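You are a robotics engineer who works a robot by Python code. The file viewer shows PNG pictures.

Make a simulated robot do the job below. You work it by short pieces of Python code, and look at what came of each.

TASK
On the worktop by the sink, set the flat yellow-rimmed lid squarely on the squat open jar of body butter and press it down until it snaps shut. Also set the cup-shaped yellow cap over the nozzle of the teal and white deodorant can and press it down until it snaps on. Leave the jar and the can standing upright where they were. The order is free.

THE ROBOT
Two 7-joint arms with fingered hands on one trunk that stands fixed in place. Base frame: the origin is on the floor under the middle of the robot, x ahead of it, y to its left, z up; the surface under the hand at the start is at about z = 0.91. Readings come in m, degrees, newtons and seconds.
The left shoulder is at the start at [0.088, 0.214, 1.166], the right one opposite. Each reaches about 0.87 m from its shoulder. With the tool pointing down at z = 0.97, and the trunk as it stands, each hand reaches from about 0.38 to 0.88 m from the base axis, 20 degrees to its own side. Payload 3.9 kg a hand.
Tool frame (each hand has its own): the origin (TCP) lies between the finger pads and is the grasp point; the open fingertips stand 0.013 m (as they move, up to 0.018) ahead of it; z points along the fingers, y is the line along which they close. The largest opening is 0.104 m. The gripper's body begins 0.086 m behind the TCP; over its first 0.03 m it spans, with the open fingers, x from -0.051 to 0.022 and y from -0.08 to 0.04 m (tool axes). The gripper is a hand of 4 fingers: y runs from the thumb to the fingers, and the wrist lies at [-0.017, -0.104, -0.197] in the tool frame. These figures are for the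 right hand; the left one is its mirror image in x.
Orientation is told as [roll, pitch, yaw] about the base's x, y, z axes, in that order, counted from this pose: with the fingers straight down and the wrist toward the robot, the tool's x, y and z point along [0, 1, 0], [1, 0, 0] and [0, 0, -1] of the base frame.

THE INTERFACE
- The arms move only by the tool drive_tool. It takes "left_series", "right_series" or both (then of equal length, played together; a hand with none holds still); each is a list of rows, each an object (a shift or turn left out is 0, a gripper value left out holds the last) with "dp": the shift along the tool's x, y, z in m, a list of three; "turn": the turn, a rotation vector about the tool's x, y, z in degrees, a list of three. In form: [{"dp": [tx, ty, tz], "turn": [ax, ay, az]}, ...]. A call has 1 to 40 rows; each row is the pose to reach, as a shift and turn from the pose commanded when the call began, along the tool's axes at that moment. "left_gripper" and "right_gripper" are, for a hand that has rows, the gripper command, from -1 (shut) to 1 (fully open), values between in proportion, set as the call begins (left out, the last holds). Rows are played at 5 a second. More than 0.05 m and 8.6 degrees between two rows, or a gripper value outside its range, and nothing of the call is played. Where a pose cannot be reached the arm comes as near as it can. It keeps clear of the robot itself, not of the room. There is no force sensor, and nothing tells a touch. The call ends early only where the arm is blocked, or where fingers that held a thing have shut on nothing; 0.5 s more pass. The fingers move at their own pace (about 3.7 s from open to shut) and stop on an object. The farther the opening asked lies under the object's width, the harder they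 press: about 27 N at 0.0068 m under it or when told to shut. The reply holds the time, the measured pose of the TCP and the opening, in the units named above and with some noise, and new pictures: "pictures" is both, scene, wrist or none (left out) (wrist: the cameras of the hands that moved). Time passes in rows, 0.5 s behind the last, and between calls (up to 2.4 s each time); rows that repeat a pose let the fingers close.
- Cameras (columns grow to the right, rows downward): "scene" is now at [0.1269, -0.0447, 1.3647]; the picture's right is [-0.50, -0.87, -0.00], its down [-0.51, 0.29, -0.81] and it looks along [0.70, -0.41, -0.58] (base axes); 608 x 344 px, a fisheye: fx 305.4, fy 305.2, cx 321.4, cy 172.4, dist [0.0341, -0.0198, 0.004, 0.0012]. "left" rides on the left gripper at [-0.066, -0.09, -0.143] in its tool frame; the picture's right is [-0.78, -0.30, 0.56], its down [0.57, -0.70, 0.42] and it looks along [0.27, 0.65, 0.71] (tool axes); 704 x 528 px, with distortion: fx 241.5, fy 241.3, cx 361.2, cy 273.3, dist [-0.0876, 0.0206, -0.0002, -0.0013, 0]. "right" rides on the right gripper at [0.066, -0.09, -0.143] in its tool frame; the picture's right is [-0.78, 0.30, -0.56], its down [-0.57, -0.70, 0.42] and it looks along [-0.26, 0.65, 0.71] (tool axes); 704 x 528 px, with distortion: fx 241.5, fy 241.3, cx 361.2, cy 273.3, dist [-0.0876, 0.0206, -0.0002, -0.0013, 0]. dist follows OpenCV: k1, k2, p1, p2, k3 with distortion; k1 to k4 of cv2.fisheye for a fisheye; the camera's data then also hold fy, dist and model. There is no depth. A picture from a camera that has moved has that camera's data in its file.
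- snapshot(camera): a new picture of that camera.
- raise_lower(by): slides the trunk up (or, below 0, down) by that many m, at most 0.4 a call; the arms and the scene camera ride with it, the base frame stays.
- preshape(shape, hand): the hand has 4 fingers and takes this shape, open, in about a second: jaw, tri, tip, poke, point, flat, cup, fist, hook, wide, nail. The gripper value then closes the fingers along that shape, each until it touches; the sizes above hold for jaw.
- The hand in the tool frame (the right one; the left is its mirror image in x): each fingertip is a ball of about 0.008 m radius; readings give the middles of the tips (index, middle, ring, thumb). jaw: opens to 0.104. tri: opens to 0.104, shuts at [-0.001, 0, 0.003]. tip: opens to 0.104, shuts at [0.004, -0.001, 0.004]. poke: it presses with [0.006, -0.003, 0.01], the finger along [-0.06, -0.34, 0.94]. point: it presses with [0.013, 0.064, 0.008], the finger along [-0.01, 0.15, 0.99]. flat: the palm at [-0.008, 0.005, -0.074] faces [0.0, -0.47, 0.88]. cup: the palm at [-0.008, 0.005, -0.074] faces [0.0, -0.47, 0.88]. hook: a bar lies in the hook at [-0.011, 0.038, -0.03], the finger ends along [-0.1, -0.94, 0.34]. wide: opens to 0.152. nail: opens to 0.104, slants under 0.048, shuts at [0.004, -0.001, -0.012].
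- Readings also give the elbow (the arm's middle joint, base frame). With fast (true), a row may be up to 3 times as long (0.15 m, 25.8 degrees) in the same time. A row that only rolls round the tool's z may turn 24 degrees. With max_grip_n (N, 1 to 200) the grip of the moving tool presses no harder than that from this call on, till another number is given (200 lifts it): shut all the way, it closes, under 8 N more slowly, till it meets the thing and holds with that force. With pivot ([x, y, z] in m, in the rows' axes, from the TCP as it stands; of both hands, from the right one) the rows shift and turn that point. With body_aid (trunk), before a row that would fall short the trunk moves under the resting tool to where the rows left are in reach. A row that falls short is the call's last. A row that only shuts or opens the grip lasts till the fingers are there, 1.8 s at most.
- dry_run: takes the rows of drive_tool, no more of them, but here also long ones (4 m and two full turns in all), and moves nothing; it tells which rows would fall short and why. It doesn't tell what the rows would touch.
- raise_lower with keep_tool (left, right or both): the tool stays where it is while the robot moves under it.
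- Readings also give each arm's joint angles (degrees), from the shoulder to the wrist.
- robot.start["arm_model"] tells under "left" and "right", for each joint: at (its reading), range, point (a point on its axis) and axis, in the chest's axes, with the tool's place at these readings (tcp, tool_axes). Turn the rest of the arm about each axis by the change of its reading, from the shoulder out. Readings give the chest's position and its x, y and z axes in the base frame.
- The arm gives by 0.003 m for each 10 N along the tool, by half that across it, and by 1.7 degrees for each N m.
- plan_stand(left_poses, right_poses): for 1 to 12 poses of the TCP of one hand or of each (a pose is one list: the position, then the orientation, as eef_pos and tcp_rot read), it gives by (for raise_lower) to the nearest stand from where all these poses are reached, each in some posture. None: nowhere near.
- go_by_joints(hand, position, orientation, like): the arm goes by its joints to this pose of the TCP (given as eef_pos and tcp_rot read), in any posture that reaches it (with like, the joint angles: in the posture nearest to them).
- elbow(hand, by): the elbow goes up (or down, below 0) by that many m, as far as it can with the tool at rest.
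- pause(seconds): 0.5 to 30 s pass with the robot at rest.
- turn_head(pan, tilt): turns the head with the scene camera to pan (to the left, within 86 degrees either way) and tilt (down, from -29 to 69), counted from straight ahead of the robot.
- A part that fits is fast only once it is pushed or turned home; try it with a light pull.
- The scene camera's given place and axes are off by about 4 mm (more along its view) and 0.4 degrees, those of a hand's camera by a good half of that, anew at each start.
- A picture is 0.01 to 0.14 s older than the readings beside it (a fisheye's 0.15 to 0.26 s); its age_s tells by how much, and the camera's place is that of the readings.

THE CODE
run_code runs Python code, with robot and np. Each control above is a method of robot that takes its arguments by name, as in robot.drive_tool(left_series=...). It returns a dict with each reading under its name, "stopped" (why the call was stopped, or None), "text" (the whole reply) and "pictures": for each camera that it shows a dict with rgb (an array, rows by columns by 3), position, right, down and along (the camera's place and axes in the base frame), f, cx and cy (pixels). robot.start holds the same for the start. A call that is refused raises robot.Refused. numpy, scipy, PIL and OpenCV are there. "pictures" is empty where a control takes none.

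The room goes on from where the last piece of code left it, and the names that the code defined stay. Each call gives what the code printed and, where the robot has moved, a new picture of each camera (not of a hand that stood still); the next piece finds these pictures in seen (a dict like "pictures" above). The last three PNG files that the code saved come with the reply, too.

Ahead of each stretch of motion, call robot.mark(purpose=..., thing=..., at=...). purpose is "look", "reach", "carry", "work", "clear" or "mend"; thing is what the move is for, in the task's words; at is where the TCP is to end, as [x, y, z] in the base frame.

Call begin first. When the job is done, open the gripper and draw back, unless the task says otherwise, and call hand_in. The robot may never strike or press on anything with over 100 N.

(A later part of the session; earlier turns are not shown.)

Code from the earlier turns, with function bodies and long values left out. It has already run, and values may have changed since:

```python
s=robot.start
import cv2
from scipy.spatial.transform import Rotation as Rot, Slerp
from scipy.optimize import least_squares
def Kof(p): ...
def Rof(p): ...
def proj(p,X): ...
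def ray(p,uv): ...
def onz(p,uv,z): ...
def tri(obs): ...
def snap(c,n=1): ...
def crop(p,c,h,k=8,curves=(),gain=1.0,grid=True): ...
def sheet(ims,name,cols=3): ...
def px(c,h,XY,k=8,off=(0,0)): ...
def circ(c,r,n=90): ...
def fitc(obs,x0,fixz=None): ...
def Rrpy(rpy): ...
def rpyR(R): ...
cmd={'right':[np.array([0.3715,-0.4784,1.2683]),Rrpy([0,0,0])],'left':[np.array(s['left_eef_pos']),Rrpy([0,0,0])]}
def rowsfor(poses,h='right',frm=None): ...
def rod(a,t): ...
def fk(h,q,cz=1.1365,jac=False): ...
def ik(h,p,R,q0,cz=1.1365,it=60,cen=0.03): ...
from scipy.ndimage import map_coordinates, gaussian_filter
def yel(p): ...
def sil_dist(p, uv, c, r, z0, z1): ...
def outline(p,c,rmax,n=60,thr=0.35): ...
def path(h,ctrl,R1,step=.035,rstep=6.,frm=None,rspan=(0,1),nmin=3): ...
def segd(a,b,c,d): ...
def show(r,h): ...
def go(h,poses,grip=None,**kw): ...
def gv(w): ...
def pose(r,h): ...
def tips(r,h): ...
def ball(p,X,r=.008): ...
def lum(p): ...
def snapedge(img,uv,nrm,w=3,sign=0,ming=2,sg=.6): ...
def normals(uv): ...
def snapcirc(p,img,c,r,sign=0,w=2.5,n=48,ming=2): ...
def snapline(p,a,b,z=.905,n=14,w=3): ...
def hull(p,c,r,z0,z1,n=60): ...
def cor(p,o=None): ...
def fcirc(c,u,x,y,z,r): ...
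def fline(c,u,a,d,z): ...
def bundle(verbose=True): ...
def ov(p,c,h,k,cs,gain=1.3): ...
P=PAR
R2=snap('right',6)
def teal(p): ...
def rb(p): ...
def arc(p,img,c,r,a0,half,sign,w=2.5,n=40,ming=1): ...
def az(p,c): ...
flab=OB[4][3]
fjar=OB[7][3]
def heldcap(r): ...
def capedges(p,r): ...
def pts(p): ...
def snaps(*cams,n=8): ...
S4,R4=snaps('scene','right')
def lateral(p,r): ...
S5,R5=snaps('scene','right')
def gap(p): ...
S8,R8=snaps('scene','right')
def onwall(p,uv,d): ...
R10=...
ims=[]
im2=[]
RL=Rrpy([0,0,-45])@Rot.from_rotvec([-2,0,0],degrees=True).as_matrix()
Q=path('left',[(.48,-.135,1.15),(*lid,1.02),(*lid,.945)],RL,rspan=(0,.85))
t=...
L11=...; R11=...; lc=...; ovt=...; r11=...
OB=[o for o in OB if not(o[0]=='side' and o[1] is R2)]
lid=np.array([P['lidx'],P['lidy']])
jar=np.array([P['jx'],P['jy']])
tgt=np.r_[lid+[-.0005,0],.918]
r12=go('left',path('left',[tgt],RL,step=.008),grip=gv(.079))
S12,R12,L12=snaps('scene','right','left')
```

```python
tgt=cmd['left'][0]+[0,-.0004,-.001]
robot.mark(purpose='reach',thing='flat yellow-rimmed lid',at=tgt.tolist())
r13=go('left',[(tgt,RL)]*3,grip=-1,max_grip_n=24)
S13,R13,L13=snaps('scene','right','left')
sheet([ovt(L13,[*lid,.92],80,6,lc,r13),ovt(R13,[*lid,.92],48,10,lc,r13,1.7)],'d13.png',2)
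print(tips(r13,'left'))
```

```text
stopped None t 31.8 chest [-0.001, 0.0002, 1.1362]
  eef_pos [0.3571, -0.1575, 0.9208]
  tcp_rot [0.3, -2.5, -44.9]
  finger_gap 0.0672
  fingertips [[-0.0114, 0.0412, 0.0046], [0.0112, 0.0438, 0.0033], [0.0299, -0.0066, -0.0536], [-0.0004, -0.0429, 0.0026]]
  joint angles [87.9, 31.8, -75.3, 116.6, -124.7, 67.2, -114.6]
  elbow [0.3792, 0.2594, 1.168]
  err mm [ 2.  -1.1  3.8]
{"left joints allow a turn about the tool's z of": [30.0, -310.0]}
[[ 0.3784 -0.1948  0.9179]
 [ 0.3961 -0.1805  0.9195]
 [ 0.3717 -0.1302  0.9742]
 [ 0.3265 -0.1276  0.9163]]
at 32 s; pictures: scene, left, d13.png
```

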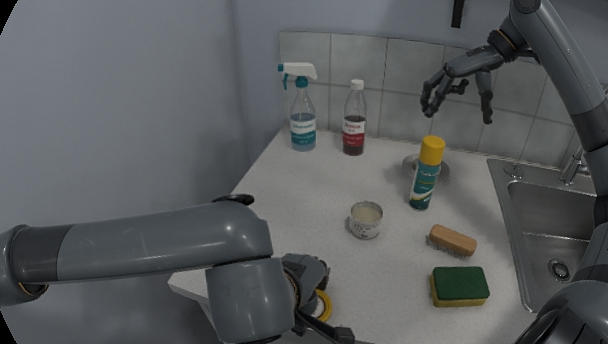

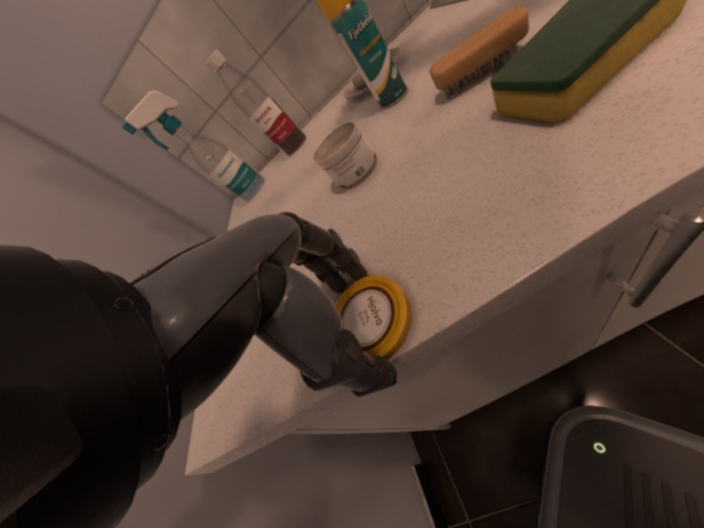

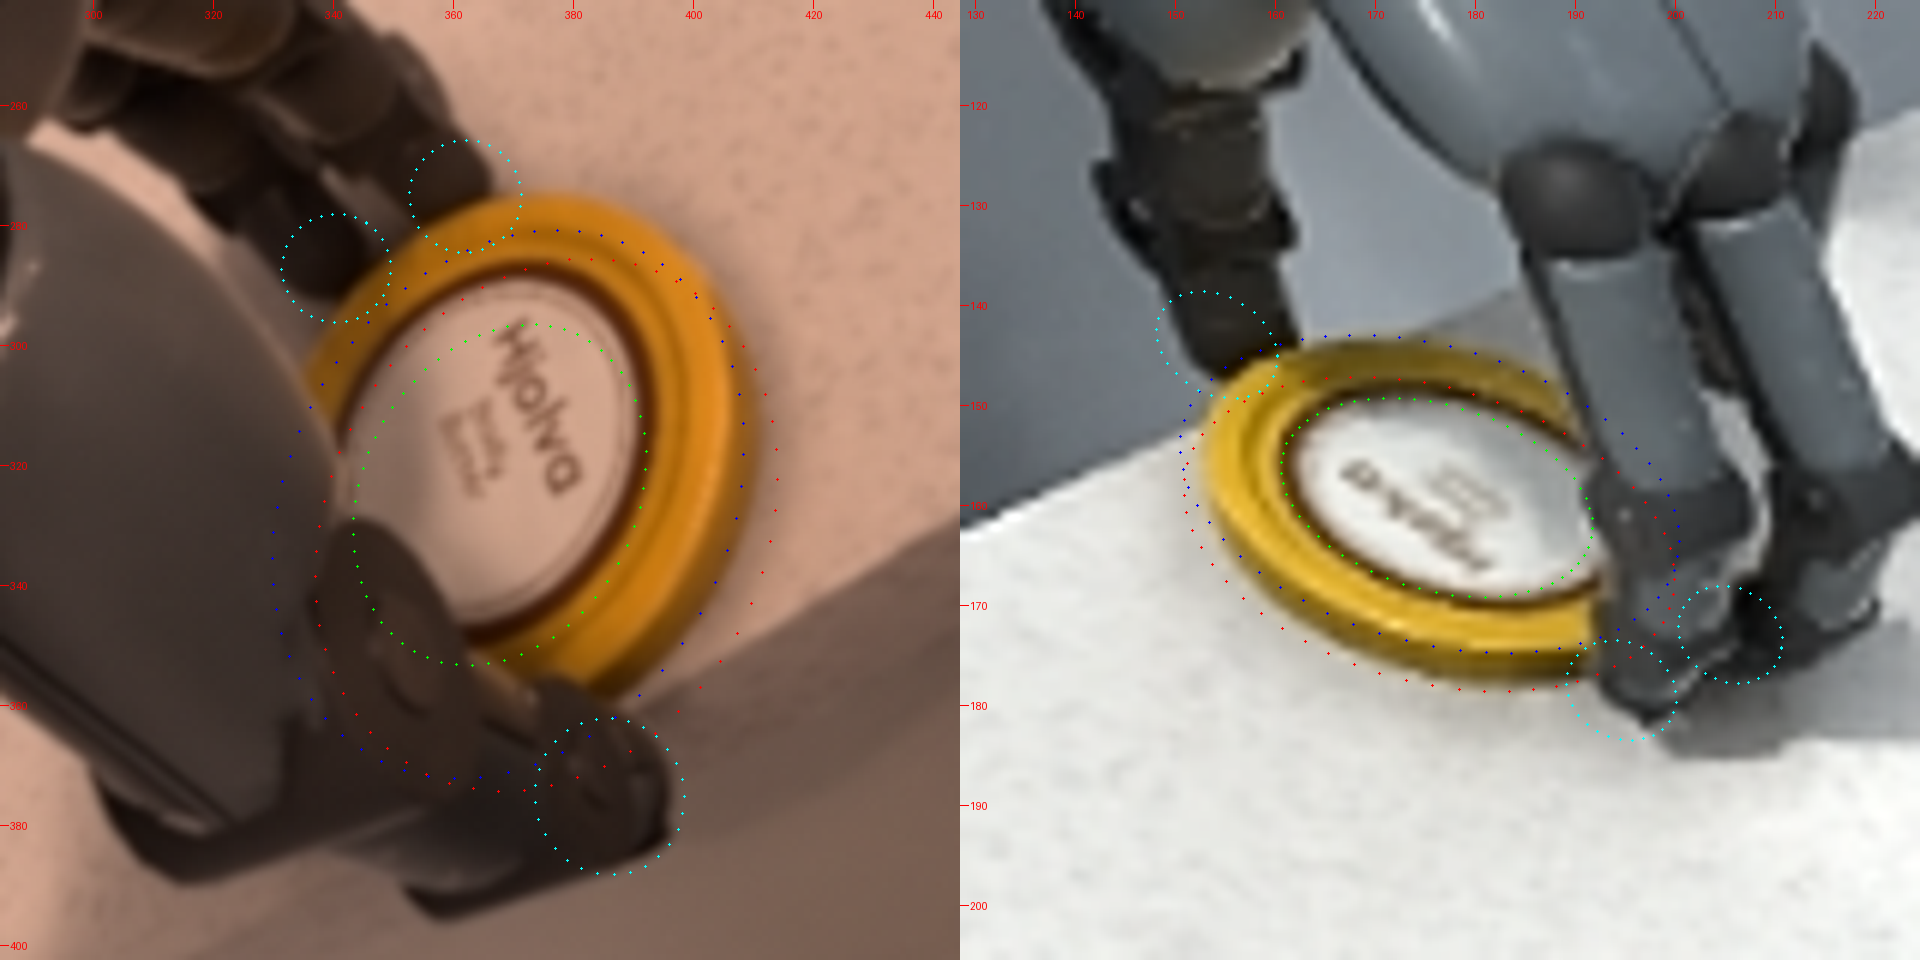

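```python
c0=cmd['left'][0];tgt=c0+[.006,-.010,.022]
robot.mark(purpose='carry',thing='flat yellow-rimmed lid',at=[*jar.tolist(),.975])
r14=go('left',path('left',[c0+[0,0,.014],tgt],RL,step=.008))
S14,R14,L14=snaps('scene','right','left')
sheet([ovt(L14,tgt,80,6,[],r14),ovt(R14,tgt,48,10,[],r14,1.7)],'d14.png',2)
def fit3(obs,c0,r,n0=(0,0),free_r=False):
    def f(x):
        n=np.array([x[3],x[4],1.]);n/=np.linalg.norm(n);o=[]
        for q,u in obs:
            d=ray(q,u);X=q['position']+d*(((x[:3]-q['position'])@n)/(d@n))[:,None];o.append(np.linalg.norm(X-x[:3],axis=1)-(x[5] if free_r else r))
        return np.concatenate(o)
    so=least_squares(f,[*c0,*n0,r],loss='cauchy',f_scale=.0003,x_scale=[.001]*3+[.02]*2+[.001]);return so.x,np.median(np.abs(so.fun))
def findlab(p,c):
    q=cor(p);c=np.array(c,float)
    for w in(5,3,2):
        u=snapcirc(q,p['rgb'][...,2].astype(float),c,P['labr'],-1,w=w,n=72,ming=4)
        x=least_squares(lambda x:fcirc(q,u,x[0],x[1],c[2],P['labr']),c[:2],loss='cauchy',f_scale=.0005,x_scale=.001);c[:2]=x.x
    return q,u[np.abs(x.fun)<.001]
for r,L_,R_ in((r11,L11,R11),(r12,L12,R12),(r13,L13,R13),(r14,L14,R14)):
    pp,R=pose(r,'left');c=pp+[.001,-.001,-.002] if r is r14 or r is r13 else [*lid,.9184]
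    x,e=fit3([findlab(L_,c),findlab(R_,c)],c,P['labr'],free_r=True);print(x[:3],np.degrees(x[3:5]).round(1),x[5],round(e*1e3,2),'tool',(x[:3]-pp)@R)
```

```text
stopped None t 33.2 chest [-0.0008, 0.0001, 1.1362]
  eef_pos [0.36, -0.1663, 0.9387]
  tcp_rot [0.2, -2.1, -44.9]
  finger_gap 0.0627
  fingertips [[-0.0093, 0.0397, 0.0044], [0.0109, 0.0393, 0.0037], [0.0299, -0.0069, -0.0598], [0.0006, -0.0404, 0.0027]]
  joint angles [89.7, 31.0, -73.5, 114.2, -121.0, 68.0, -116.7]
  elbow [0.3797, 0.2538, 1.1777]
  err mm [-1.1  0.1 -0.3]
{"left joints allow a turn about the tool's z of": [30.0, -360.0]}
[ 0.3562 -0.1555  0.9203] [1.  1.4] 0.022012702782770562 0.19 tool [-0.0004 -0.0015  0.0259]
[ 0.3552 -0.1563  0.9193] [-2.7 -1.7] 0.022387555424912588 0.31 tool [-0.0016  0.0006  0.0006]
[ 0.3576 -0.1601  0.9224] [2.3 1. ] 0.02157672553737754 0.21 tool [-0.0015  0.0023 -0.0015]
[ 0.3605 -0.1675  0.9387] [-3.3 -1.6] 0.022203514103975638 0.22 tool [-0.0004  0.0012  0.    ]
at 33 s; pictures: scene, left, d14.png
```

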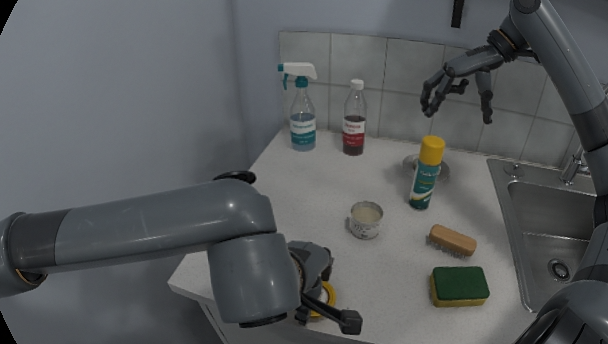

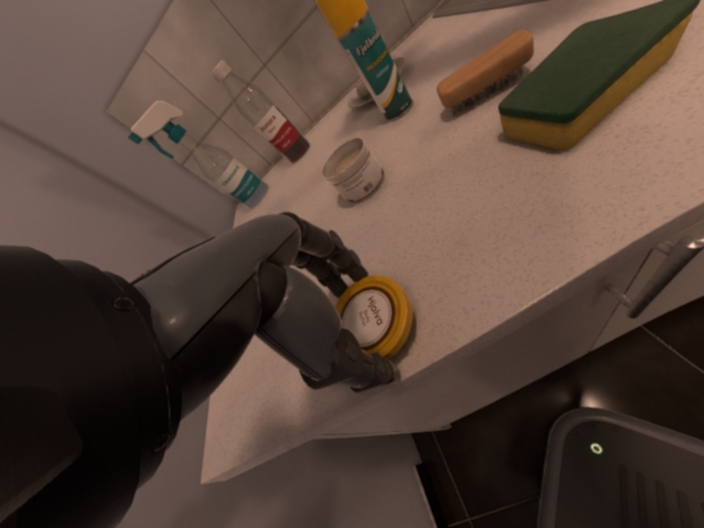

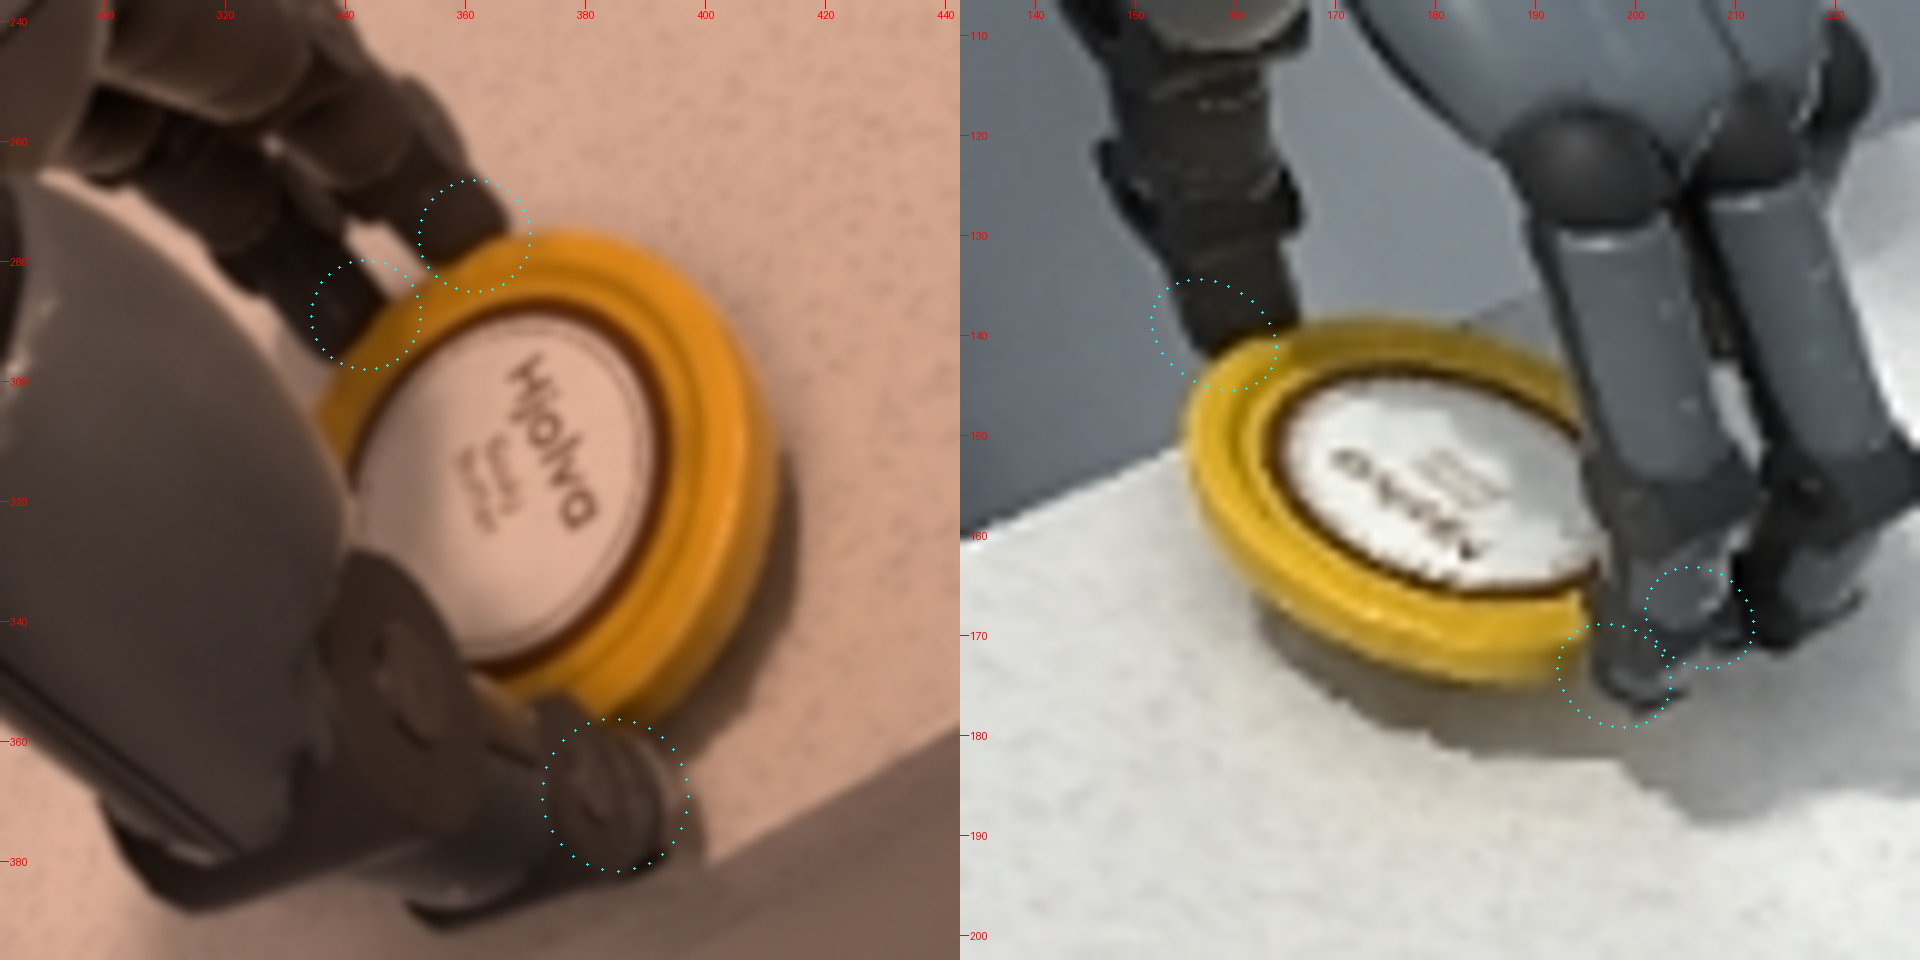

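```python
lidT=np.array([-.0004,.001,0.0])
tgt=np.r_[jar,.980]-RL@lidT
Q=path('left',[(.372,-.185,.995),(.43,-.29,1.015),(tgt[0],tgt[1],1.01),tgt],RL,step=.026)
for p,R in Q: print(p.round(3),end=' ')
robot.mark(purpose='carry',thing='flat yellow-rimmed lid',at=[*jar.tolist(),.965])
r15=go('left',Q)
S15,R15,L15=snaps('scene','right','left',n=10)
jc=[([*jar,P['jz']],P['jr']+.0015,'red'),([*jar,P['zt']+.003],.031,'red')]
sheet([ovt(L15,[*jar,.955],80,5,jc,r15),ovt(R15,[*jar,.955],40,10,jc,r15,1.4),ovt(S15,[*jar,.955],40,10,jc,r15,1.6)],'d15.png',2)
```

```text
[ 0.363 -0.169  0.947] [ 0.366 -0.175  0.958] [ 0.372 -0.185  0.972] [ 0.38  -0.199  0.985] [ 0.39  -0.217  0.995] [ 0.401 -0.238  1.002] [ 0.413 -0.259  1.007] [ 0.425 -0.28   1.009] [ 0.436 -0.3    1.01 ] [ 0.447 -0.318  1.008] [ 0.454 -0.332  1.   ] [ 0.457 -0.337  0.988] [ 0.458 -0.338  0.98 ] stopped None t 36.2 chest [-0.0006, 0.0008, 1.1369]
  eef_pos [0.4578, -0.3378, 0.9791]
  tcp_rot [0.2, -2.1, -44.9]
  finger_gap 0.0621
  fingertips [[-0.0093, 0.0397, 0.0044], [0.0109, 0.0393, 0.0037], [0.0301, -0.0046, -0.064], [0.0006, -0.0403, 0.0033]]
  joint angles [99.4, 0.0, -69.3, 59.8, -111.6, 61.5, -140.3]
  elbow [0.3517, 0.0934, 1.1762]
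  err mm [-0.1  0.1 -0.9]
{"left joints allow a turn about the tool's z of": [20.0, -20.0]}
at 36 s; pictures: scene, left, d15.png
```

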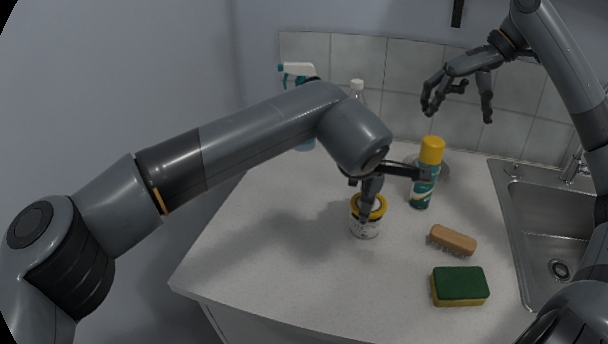

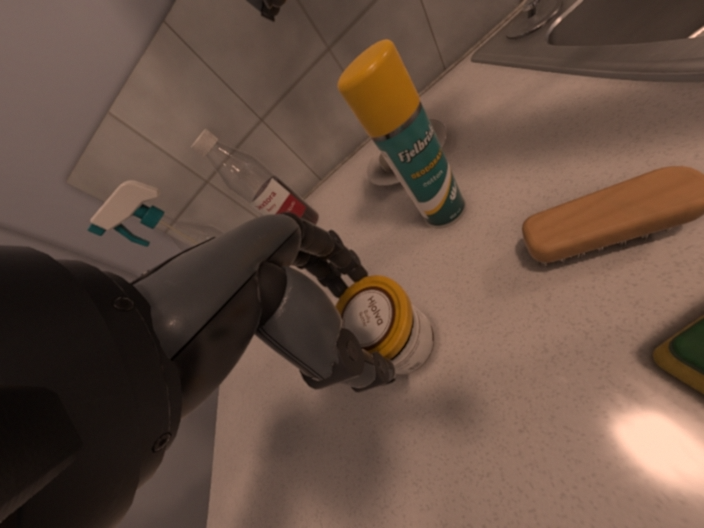

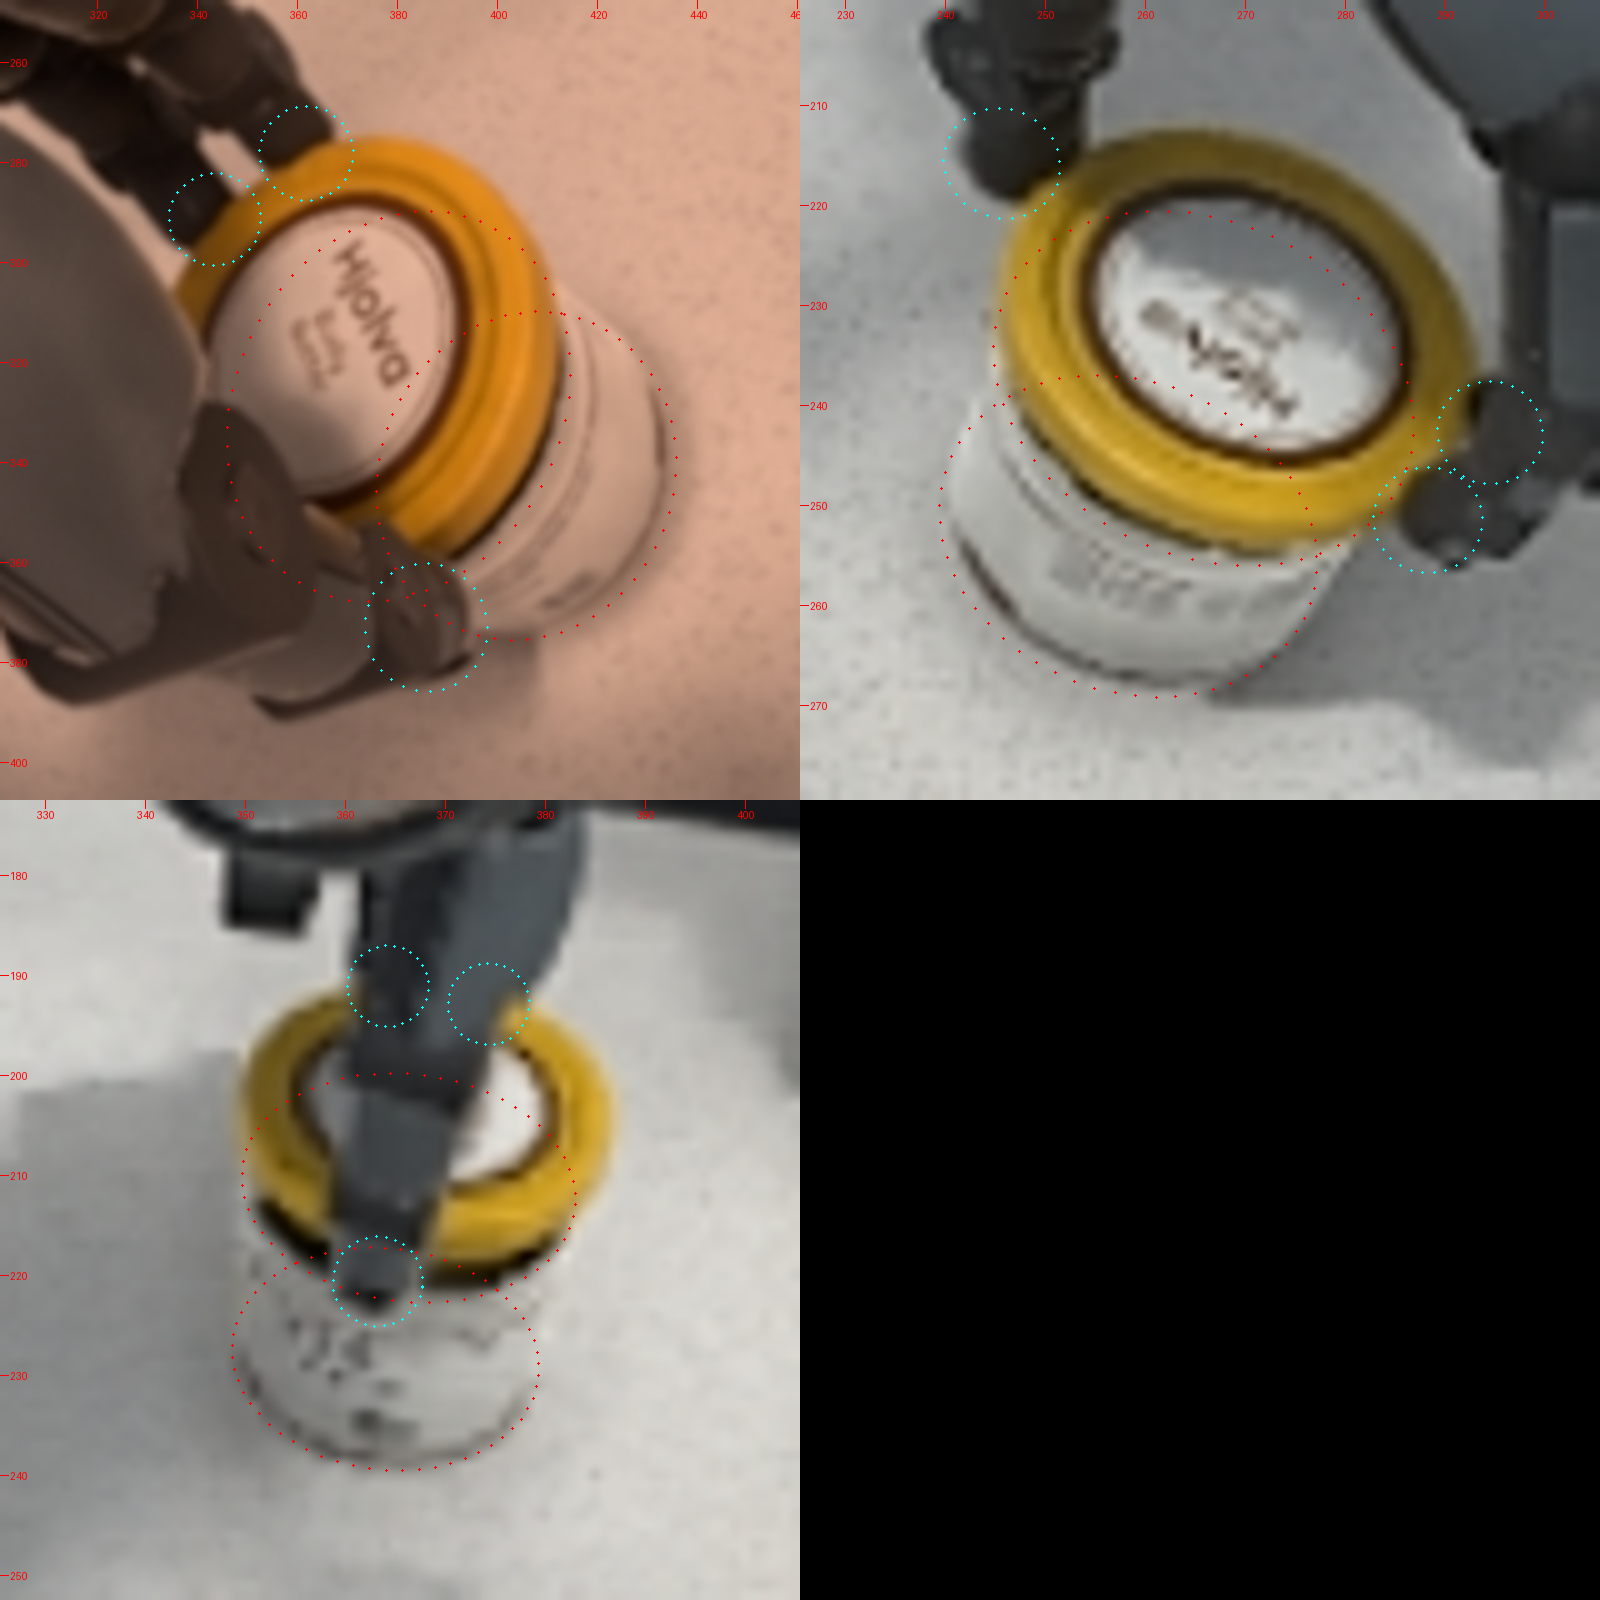

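```python
def shift(pa,pb,boxes):
    o=[]
    for (x0,y0,x1,y1) in boxes:
        f=lambda p:(lambda a:(a-gaussian_filter(a,3)))(np.log(lum(p)+5)).astype(np.float32)[y0:y1,x0:x1]
        try:
            c,W=cv2.findTransformECC(f(pa),f(pb),np.eye(2,3,dtype=np.float32),cv2.MOTION_TRANSLATION,(3,100,1e-6),None,3);o.append([*W[:,2],c])
        except Exception as e: pass
    return np.array(o)
bR=[(115,295,222,372),(260,280,352,360),(20,235,150,345)];bS=[(425,222,480,258),(428,262,492,310)]
shR=shift(R14,R15,bR);shS=shift(S14,S15,bS);print(shR,shS)
jc0=[*jar,P['jz']]
uR=snapcirc(cor(R14),R14['rgb'][...,2].astype(float),jc0,P['jr'],1,w=2,n=72)+shR[:,:2].mean(0)
uS=snapcirc(cor(S14),S14['rgb'][...,2].astype(float),jc0,P['jr'],1,w=2,n=72)+shS[:,:2].mean(0)
uL=arc(L15,lum(L15),jc0,P['jr'],az(L15,jar)+10,35,1,ming=6)
xj,e=fit3([(cor(R15),uR),(cor(S15),uS)],jc0,P['jr'],free_r=True);print('jar RS',xj,np.degrees(xj[3:5]),e)
xj2,e=fit3([(cor(R15),uR),(cor(S15),uS),(cor(L15),uL)],jc0,P['jr'],free_r=True);print('jar RSL',xj2,np.degrees(xj2[3:5]),e)
pp,R=pose(r15,'left');c=pp+R@lidT
oR,oS,oL=findlab(R15,c),findlab(S15,c),findlab(L15,c)
for n,o in(('RS',[oR,oS]),('RL',[oR,oL]),('RSL',[oR,oS,oL]),('L',[oL]),('R',[oR])):
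    x,e=fit3(o,c,P['labr'],free_r=len(o)>1);print('lid',n,x[:3],np.degrees(x[3:5]).round(1),round(x[5],4),round(e*1e3,2))
for L_,cc_ in((L11,[*lid,.9184]),(L12,[*lid,.9184]),(L14,[.3605,-.1675,.9387])):
    x,e=fit3([findlab(L_,cc_)],cc_,P['labr']);print('ref',x[:3],np.degrees(x[3:5]).round(1))
sheet([crop(L15,(380,320),66,6,[(uL,'red'),(oL[1],'lime')],1.4),crop(R15,(265,240),40,10,[(uR,'red'),(oR[1],'lime')],1.4),crop(S15,(366,212),40,10,[(uS,'red'),(oS[1],'lime')],1.4),crop(L15,(395,120),66,6,gain=1.5)],'e15.png',2)
```

```text
[[-0.0661  0.0236  0.9953]
 [-0.0454  0.0843  0.9967]
 [-0.136   0.007   0.9936]] [[ 0.0531 -0.1635  0.9799]
 [ 0.123  -0.1876  0.9871]]
jar RS [ 0.4584 -0.3384  0.9621  0.0073  0.0033  0.0305] [0.4165 0.1875] 0.0004494877404175972
jar RSL [ 0.458  -0.3389  0.962  -0.0101 -0.0181  0.0306] [-0.5814 -1.0358] 0.0005146357279723832
lid RS [ 0.4583 -0.3404  0.981 ] [0.3 0.8] 0.0219 0.16
lid RL [ 0.4582 -0.3402  0.9805] [0.8 1.8] 0.0221 0.21
lid RSL [ 0.4582 -0.3404  0.9808] [1. 1.] 0.022 0.18
lid L [ 0.457  -0.3406  0.9811] [-0.9  1.2] 0.0219 0.04
lid R [ 0.4581 -0.3406  0.9811] [0.6 1.1] 0.0219 0.09
ref [ 0.3525 -0.1559  0.9228] [-0.3  0.1]
ref [ 0.3536 -0.1564  0.9203] [-0.5  0.8]
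ref [ 0.3582 -0.1669  0.9408] [-0.7  1. ]
at 36 s; pictures: e15.png
```

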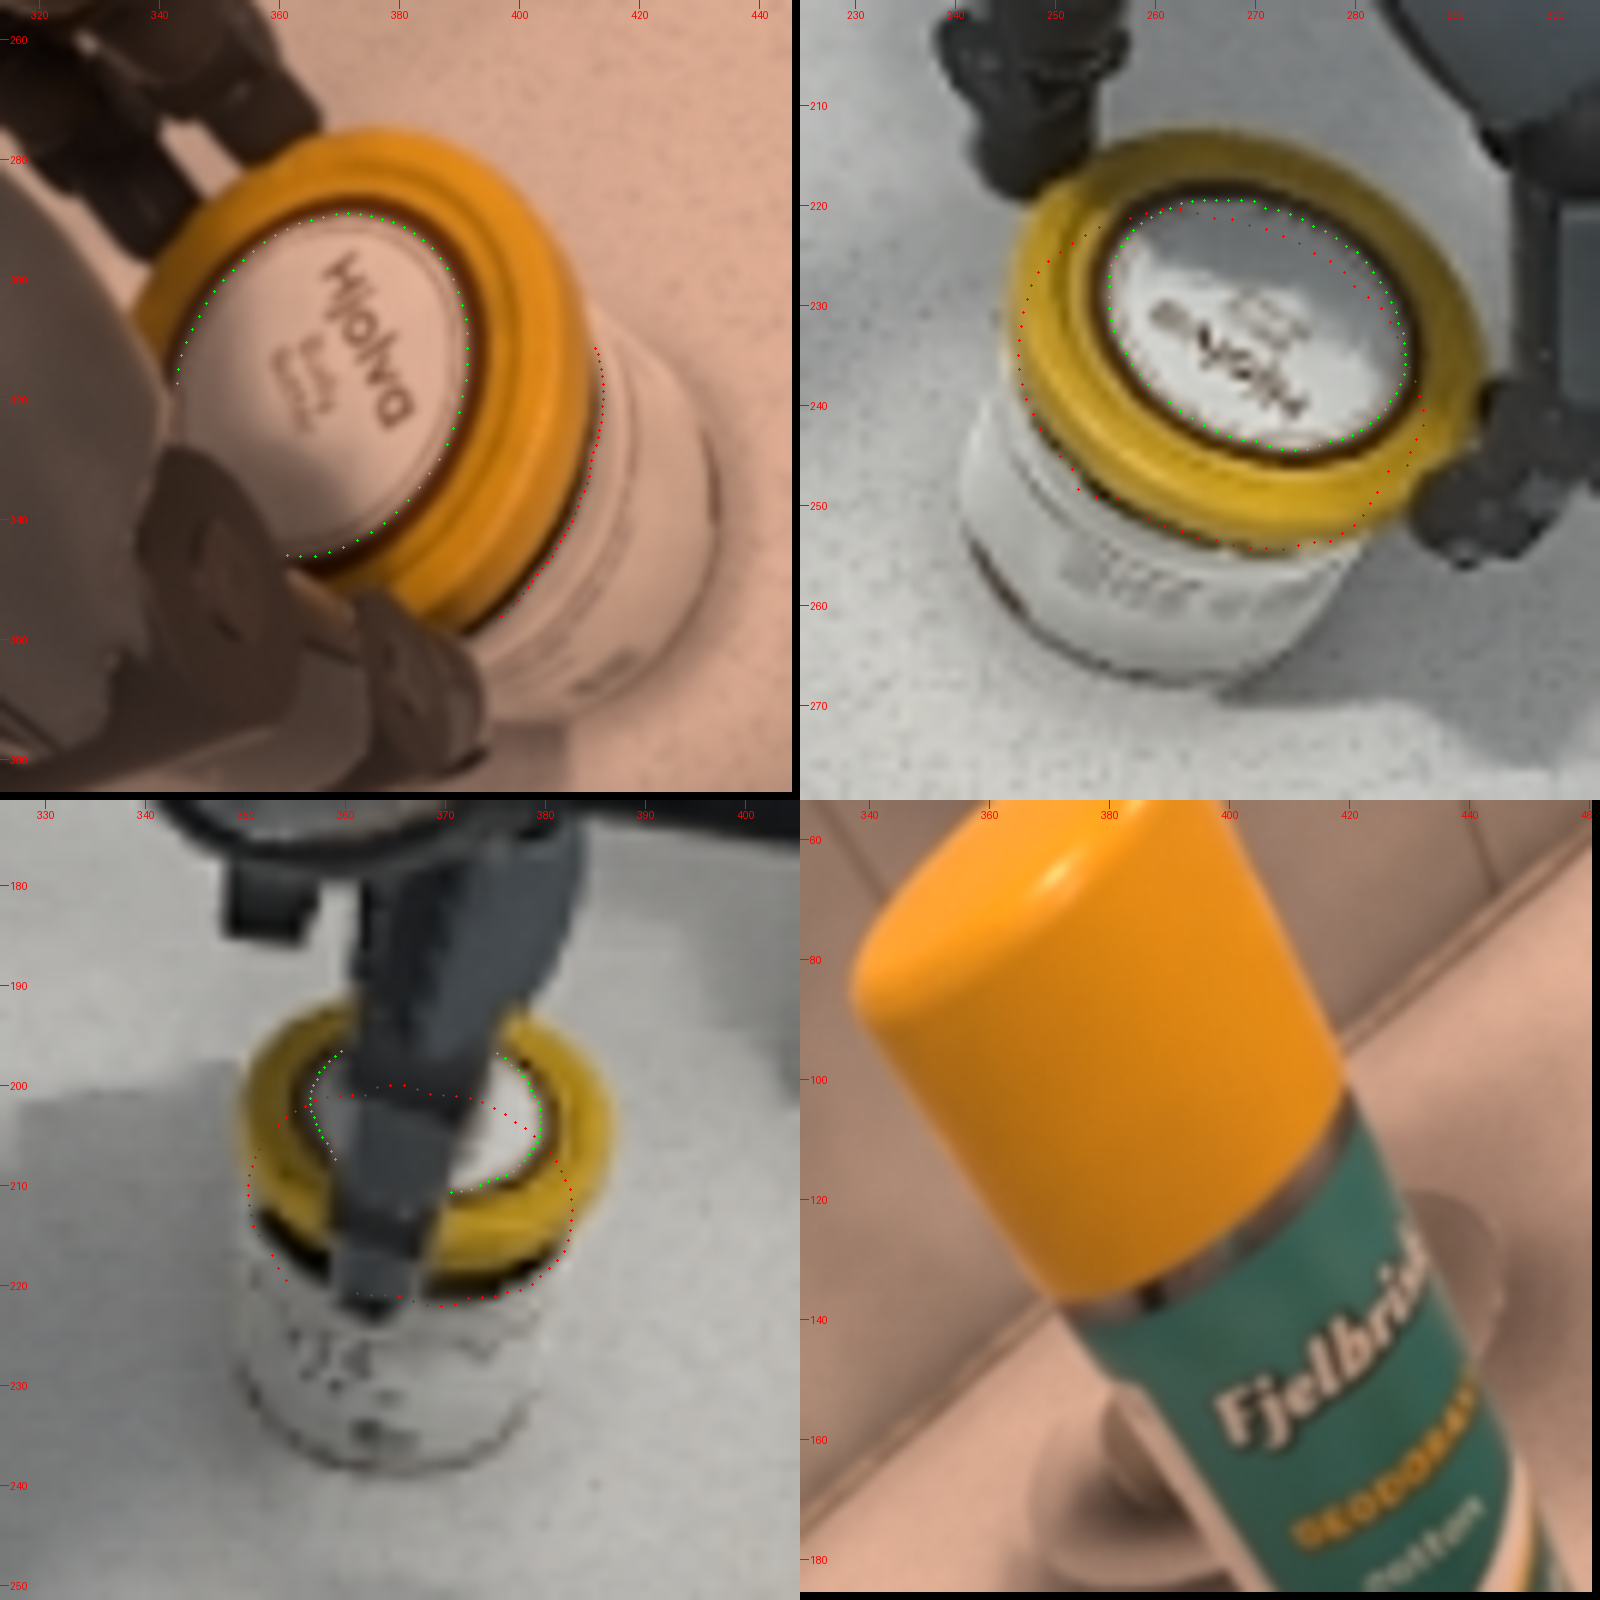

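```python
RL2=Rot.from_rotvec([.8,0,0],degrees=True).as_matrix()@RL
tgt=cmd['left'][0]+[0,.0016,-.0115]
robot.mark(purpose='carry',thing='flat yellow-rimmed lid',at=tgt.tolist())
r16=go('left',path('left',[tgt+[0,0,.006],tgt],RL2,step=.005))
def lidnow(r):
    S_,R_,L_=snaps('scene','right','left',n=10)
    pp,R=pose(r,'left');c=pp+R@lidT+[0,-.001,.001]
    a=shift(R15,R_,bR)[:,:2].mean(0);b=shift(S15,S_,bS)[:,:2].mean(0)
    o=[(cor(R15),findlab(R_,c)[1]-a),(cor(S15),findlab(S_,c)[1]-b)]
    x,e=fit3(o,c,P['labr'],free_r=True);print('shifts',a,b,'lid-jar mm',((x[:3]-xj[:3])*1e3).round(1),'tilt',np.degrees(x[3:5]).round(1),round(e*1e3,2))
    x,e=fit3([findlab(L_,c)],c,P['labr']);print('L',x[:3],np.degrees(x[3:5]).round(1))
    return S_,R_,L_
def three(S_,R_,L_): return [crop(L_,(385,322),60,5,gain=1.4),crop(R_,(265,240),37,8,gain=1.4),crop(S_,(366,215),30,10,gain=1.5)]
S16,R16,L16=lidnow(r16);sheet(three(S16,R16,L16),'d16.png')
```

```text
stopped None t 37.4 chest [-0.0008, 0.0008, 1.1369]
  eef_pos [0.4581, -0.3355, 0.9677]
  tcp_rot [0.4, -1.4, -44.9]
  finger_gap 0.0621
  fingertips [[-0.0093, 0.0397, 0.0044], [0.0109, 0.0393, 0.0037], [0.0301, -0.0046, -0.064], [0.0006, -0.0403, 0.0033]]
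  joint angles [98.6, -0.3, -70.2, 59.8, -111.9, 61.2, -140.1]
  elbow [0.3541, 0.0909, 1.1731]
  err mm [ 0.2  0.8 -0.8]
{"left joints allow a turn about the tool's z of": [20.0, -20.0]}
shifts [ 0.2205 -0.0345] [0.0646 0.0389] lid-jar mm [-0.4  0.8  6. ] tilt [0.8 0.2] 0.19
L [ 0.4571 -0.3376  0.9683] [-0.4  0.5]
at 37 s; pictures: scene, left, d16.png
```

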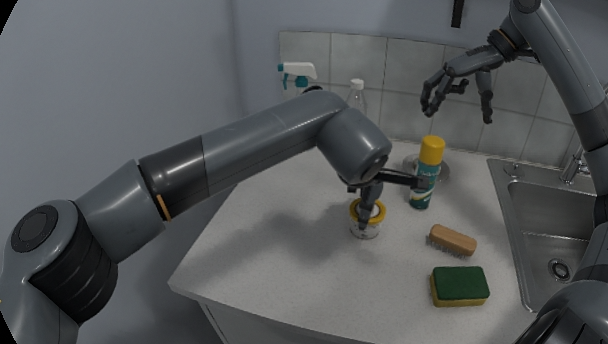

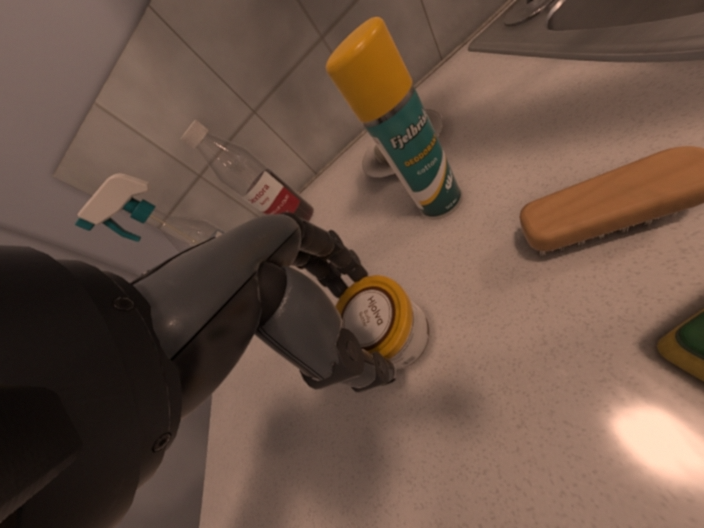

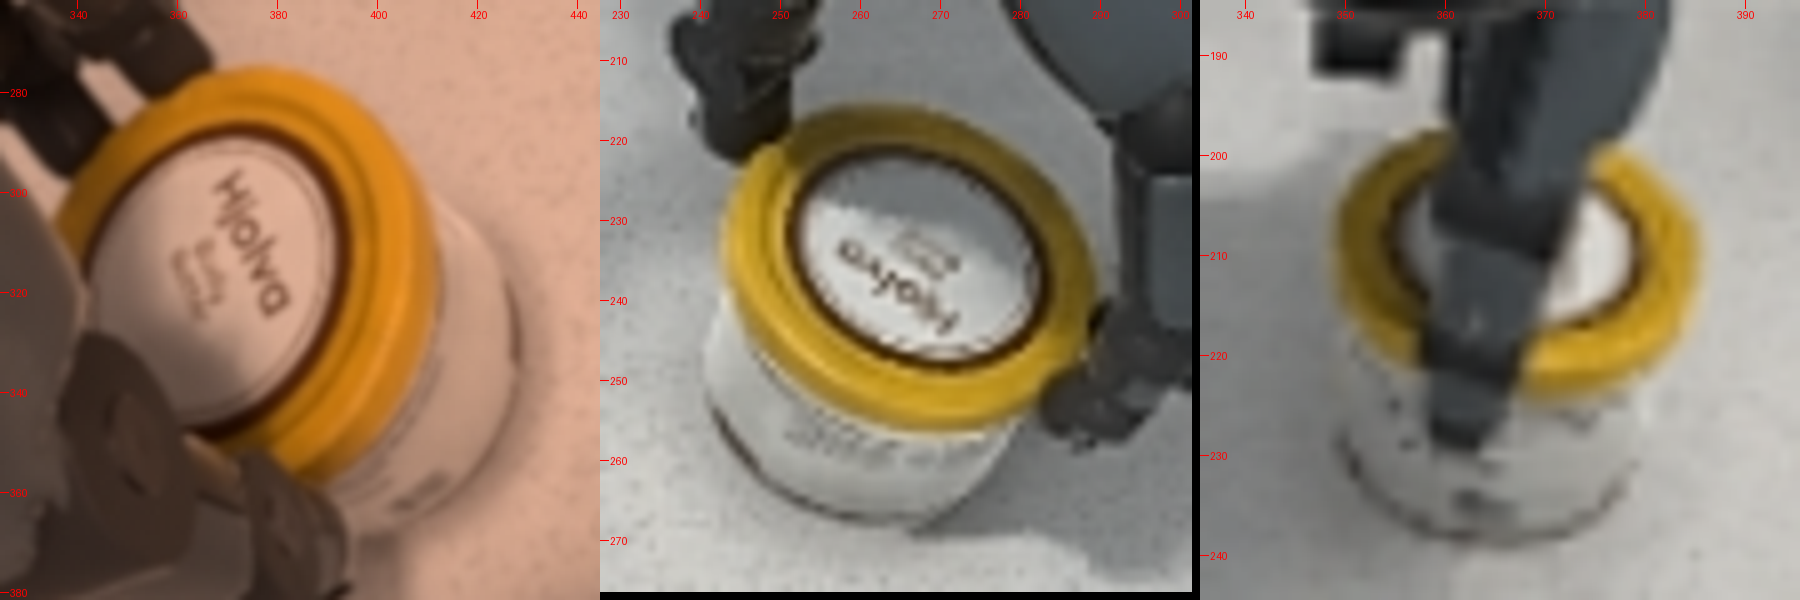

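```python
tgt=cmd['left'][0]+[.0001,-.0003,-.010]
robot.mark(purpose='work',thing='flat yellow-rimmed lid',at=tgt.tolist())
r17=go('left',path('left',[tgt],RL2,step=.003))
S17,R17,L17=lidnow(r17);sheet(three(S16,R16,L16)+three(S17,R17,L17),'d17.png')
```

```text
stopped None t 38.7 chest [-0.0013, 0.0013, 1.1355]
  eef_pos [0.4583, -0.3367, 0.964]
  tcp_rot [0.3, -1.7, -44.9]
  finger_gap 0.0619
  fingertips [[-0.0093, 0.0397, 0.0044], [0.0109, 0.0393, 0.0037], [0.0301, -0.0046, -0.064], [0.0006, -0.0403, 0.0033]]
  joint angles [98.3, -0.5, -70.7, 59.7, -112.2, 60.5, -139.8]
  elbow [0.3558, 0.0949, 1.1704]
  err mm [ 0.3 -0.1  5.5]
{"left joints allow a turn about the tool's z of": [20.0, -20.0]}
shifts [0.7746 0.4086] [-0.0278 -0.083 ] lid-jar mm [-1.2 -0.1  2.6] tilt [-2.  -0.5] 0.28
L [ 0.4547 -0.3393  0.966 ] [-0.5  0.7]
at 39 s; pictures: scene, left, d17.png
```

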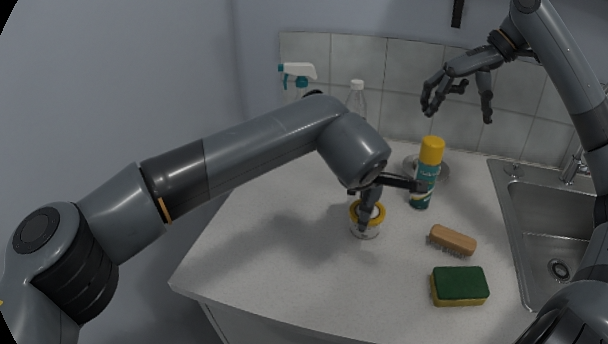

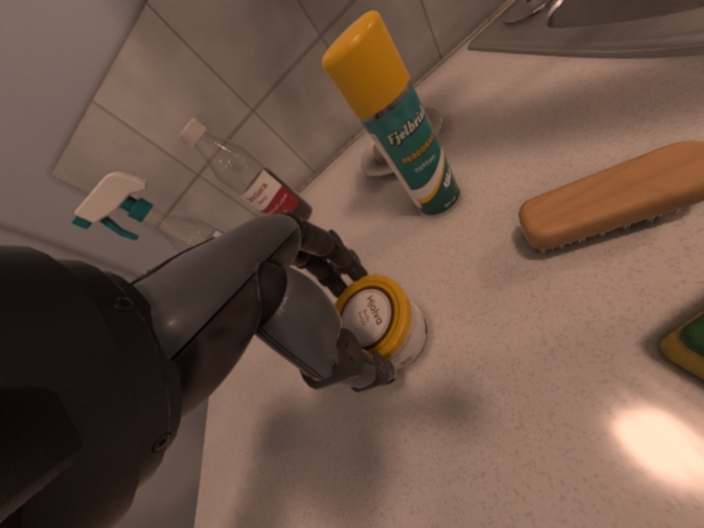

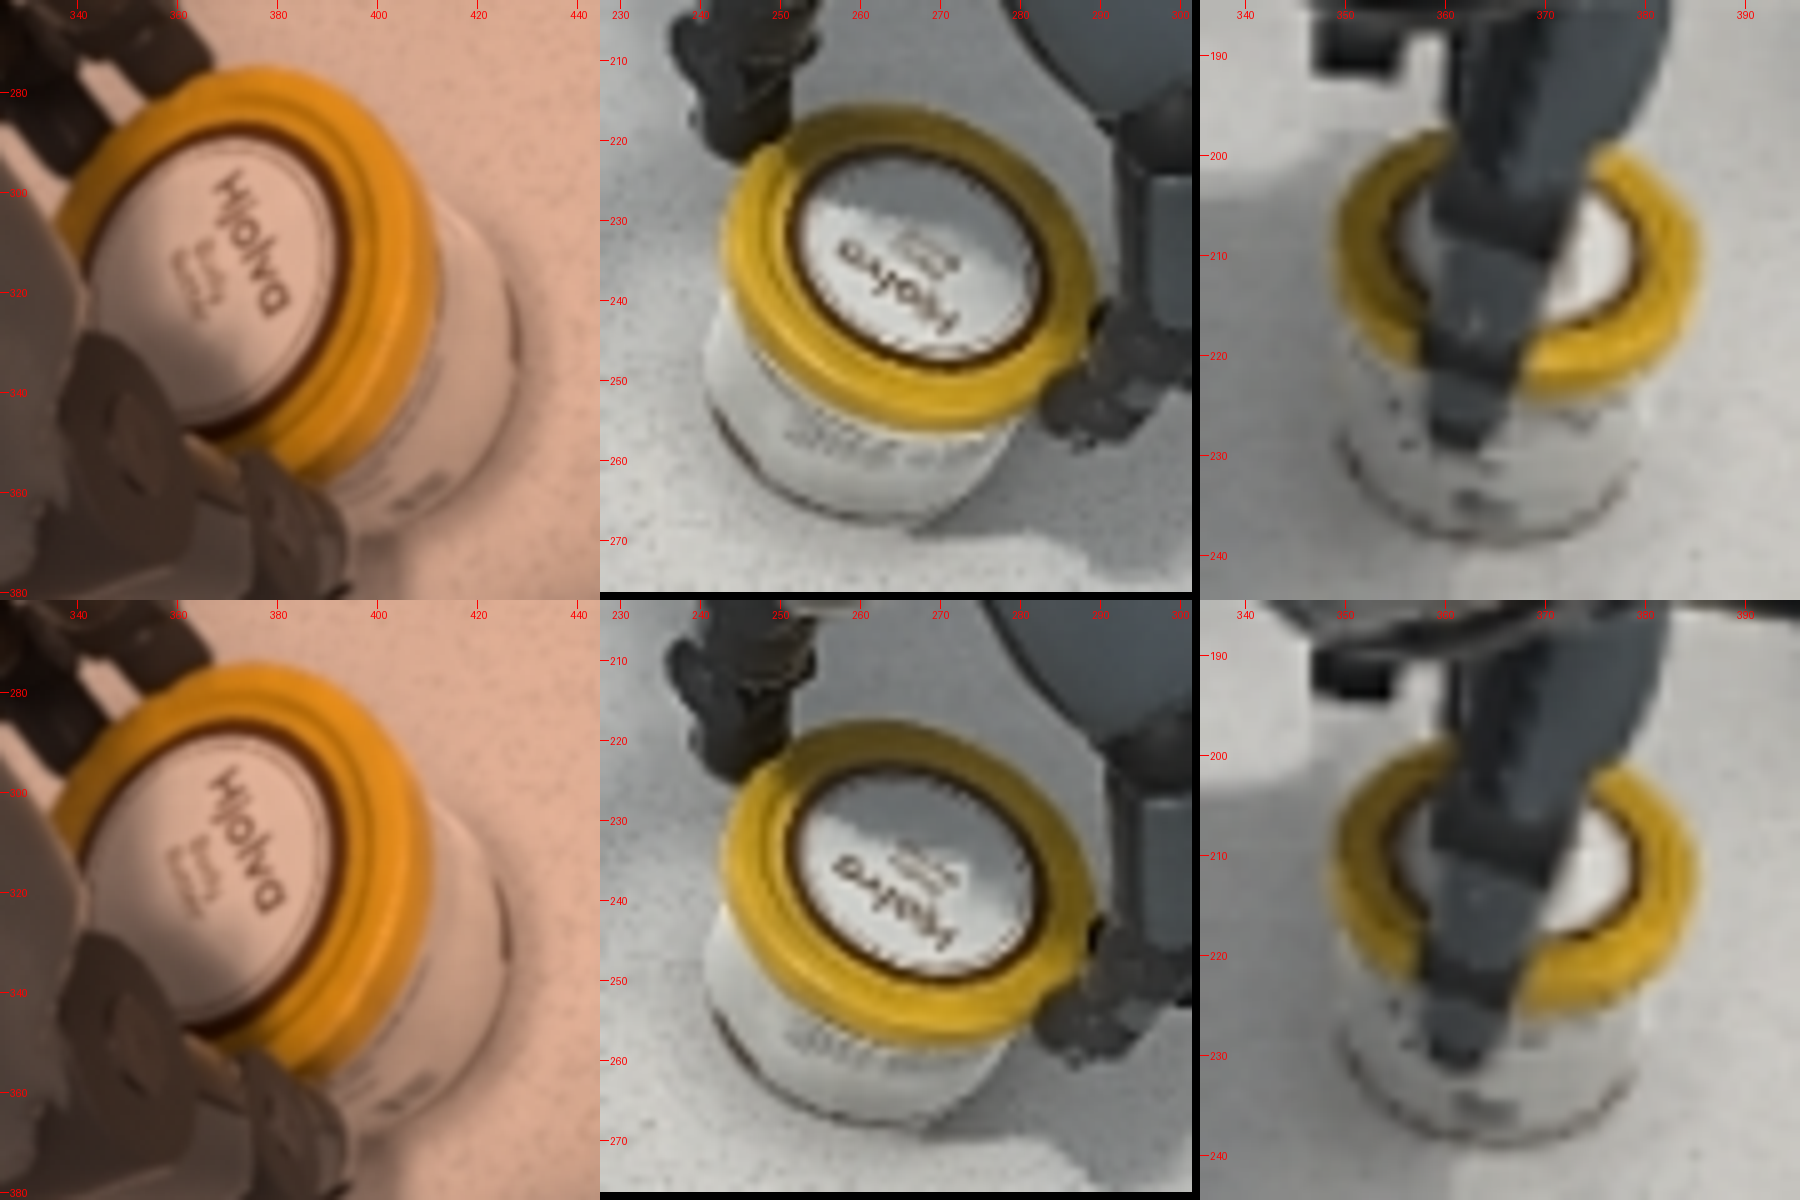

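```python
tgt=cmd['left'][0]+[0,0,-.007]
robot.mark(purpose='work',thing='flat yellow-rimmed lid',at=tgt.tolist())
r18=go('left',path('left',[tgt],RL2,step=.003))
S18,R18,L18=lidnow(r18);sheet(three(S17,R17,L17)+three(S18,R18,L18),'d18.png')
```

```text
stopped None t 39.7 chest [-0.0008, 0.0005, 1.1368]
  eef_pos [0.4583, -0.336, 0.9616]
  tcp_rot [0.3, -2.0, -44.8]
  finger_gap 0.0615
  fingertips [[-0.0093, 0.0397, 0.0044], [0.0113, 0.0389, 0.0032], [0.0301, -0.0046, -0.064], [0.0011, -0.0404, 0.0028]]
  joint angles [98.1, -0.5, -71.0, 59.9, -112.5, 60.1, -139.5]
  elbow [0.3505, 0.0959, 1.1708]
  err mm [ 0.3  0.6 10.1]
{"left joints allow a turn about the tool's z of": [20.0, -20.0]}
shifts [1.2806 0.6831] [-0.0688 -0.2278] lid-jar mm [-1.2  0.2  1.7] tilt [-0.1 -0.7] 0.25
L [ 0.456  -0.3397  0.9649] [-0.6  0.8]
at 40 s; pictures: scene, d18.png
```

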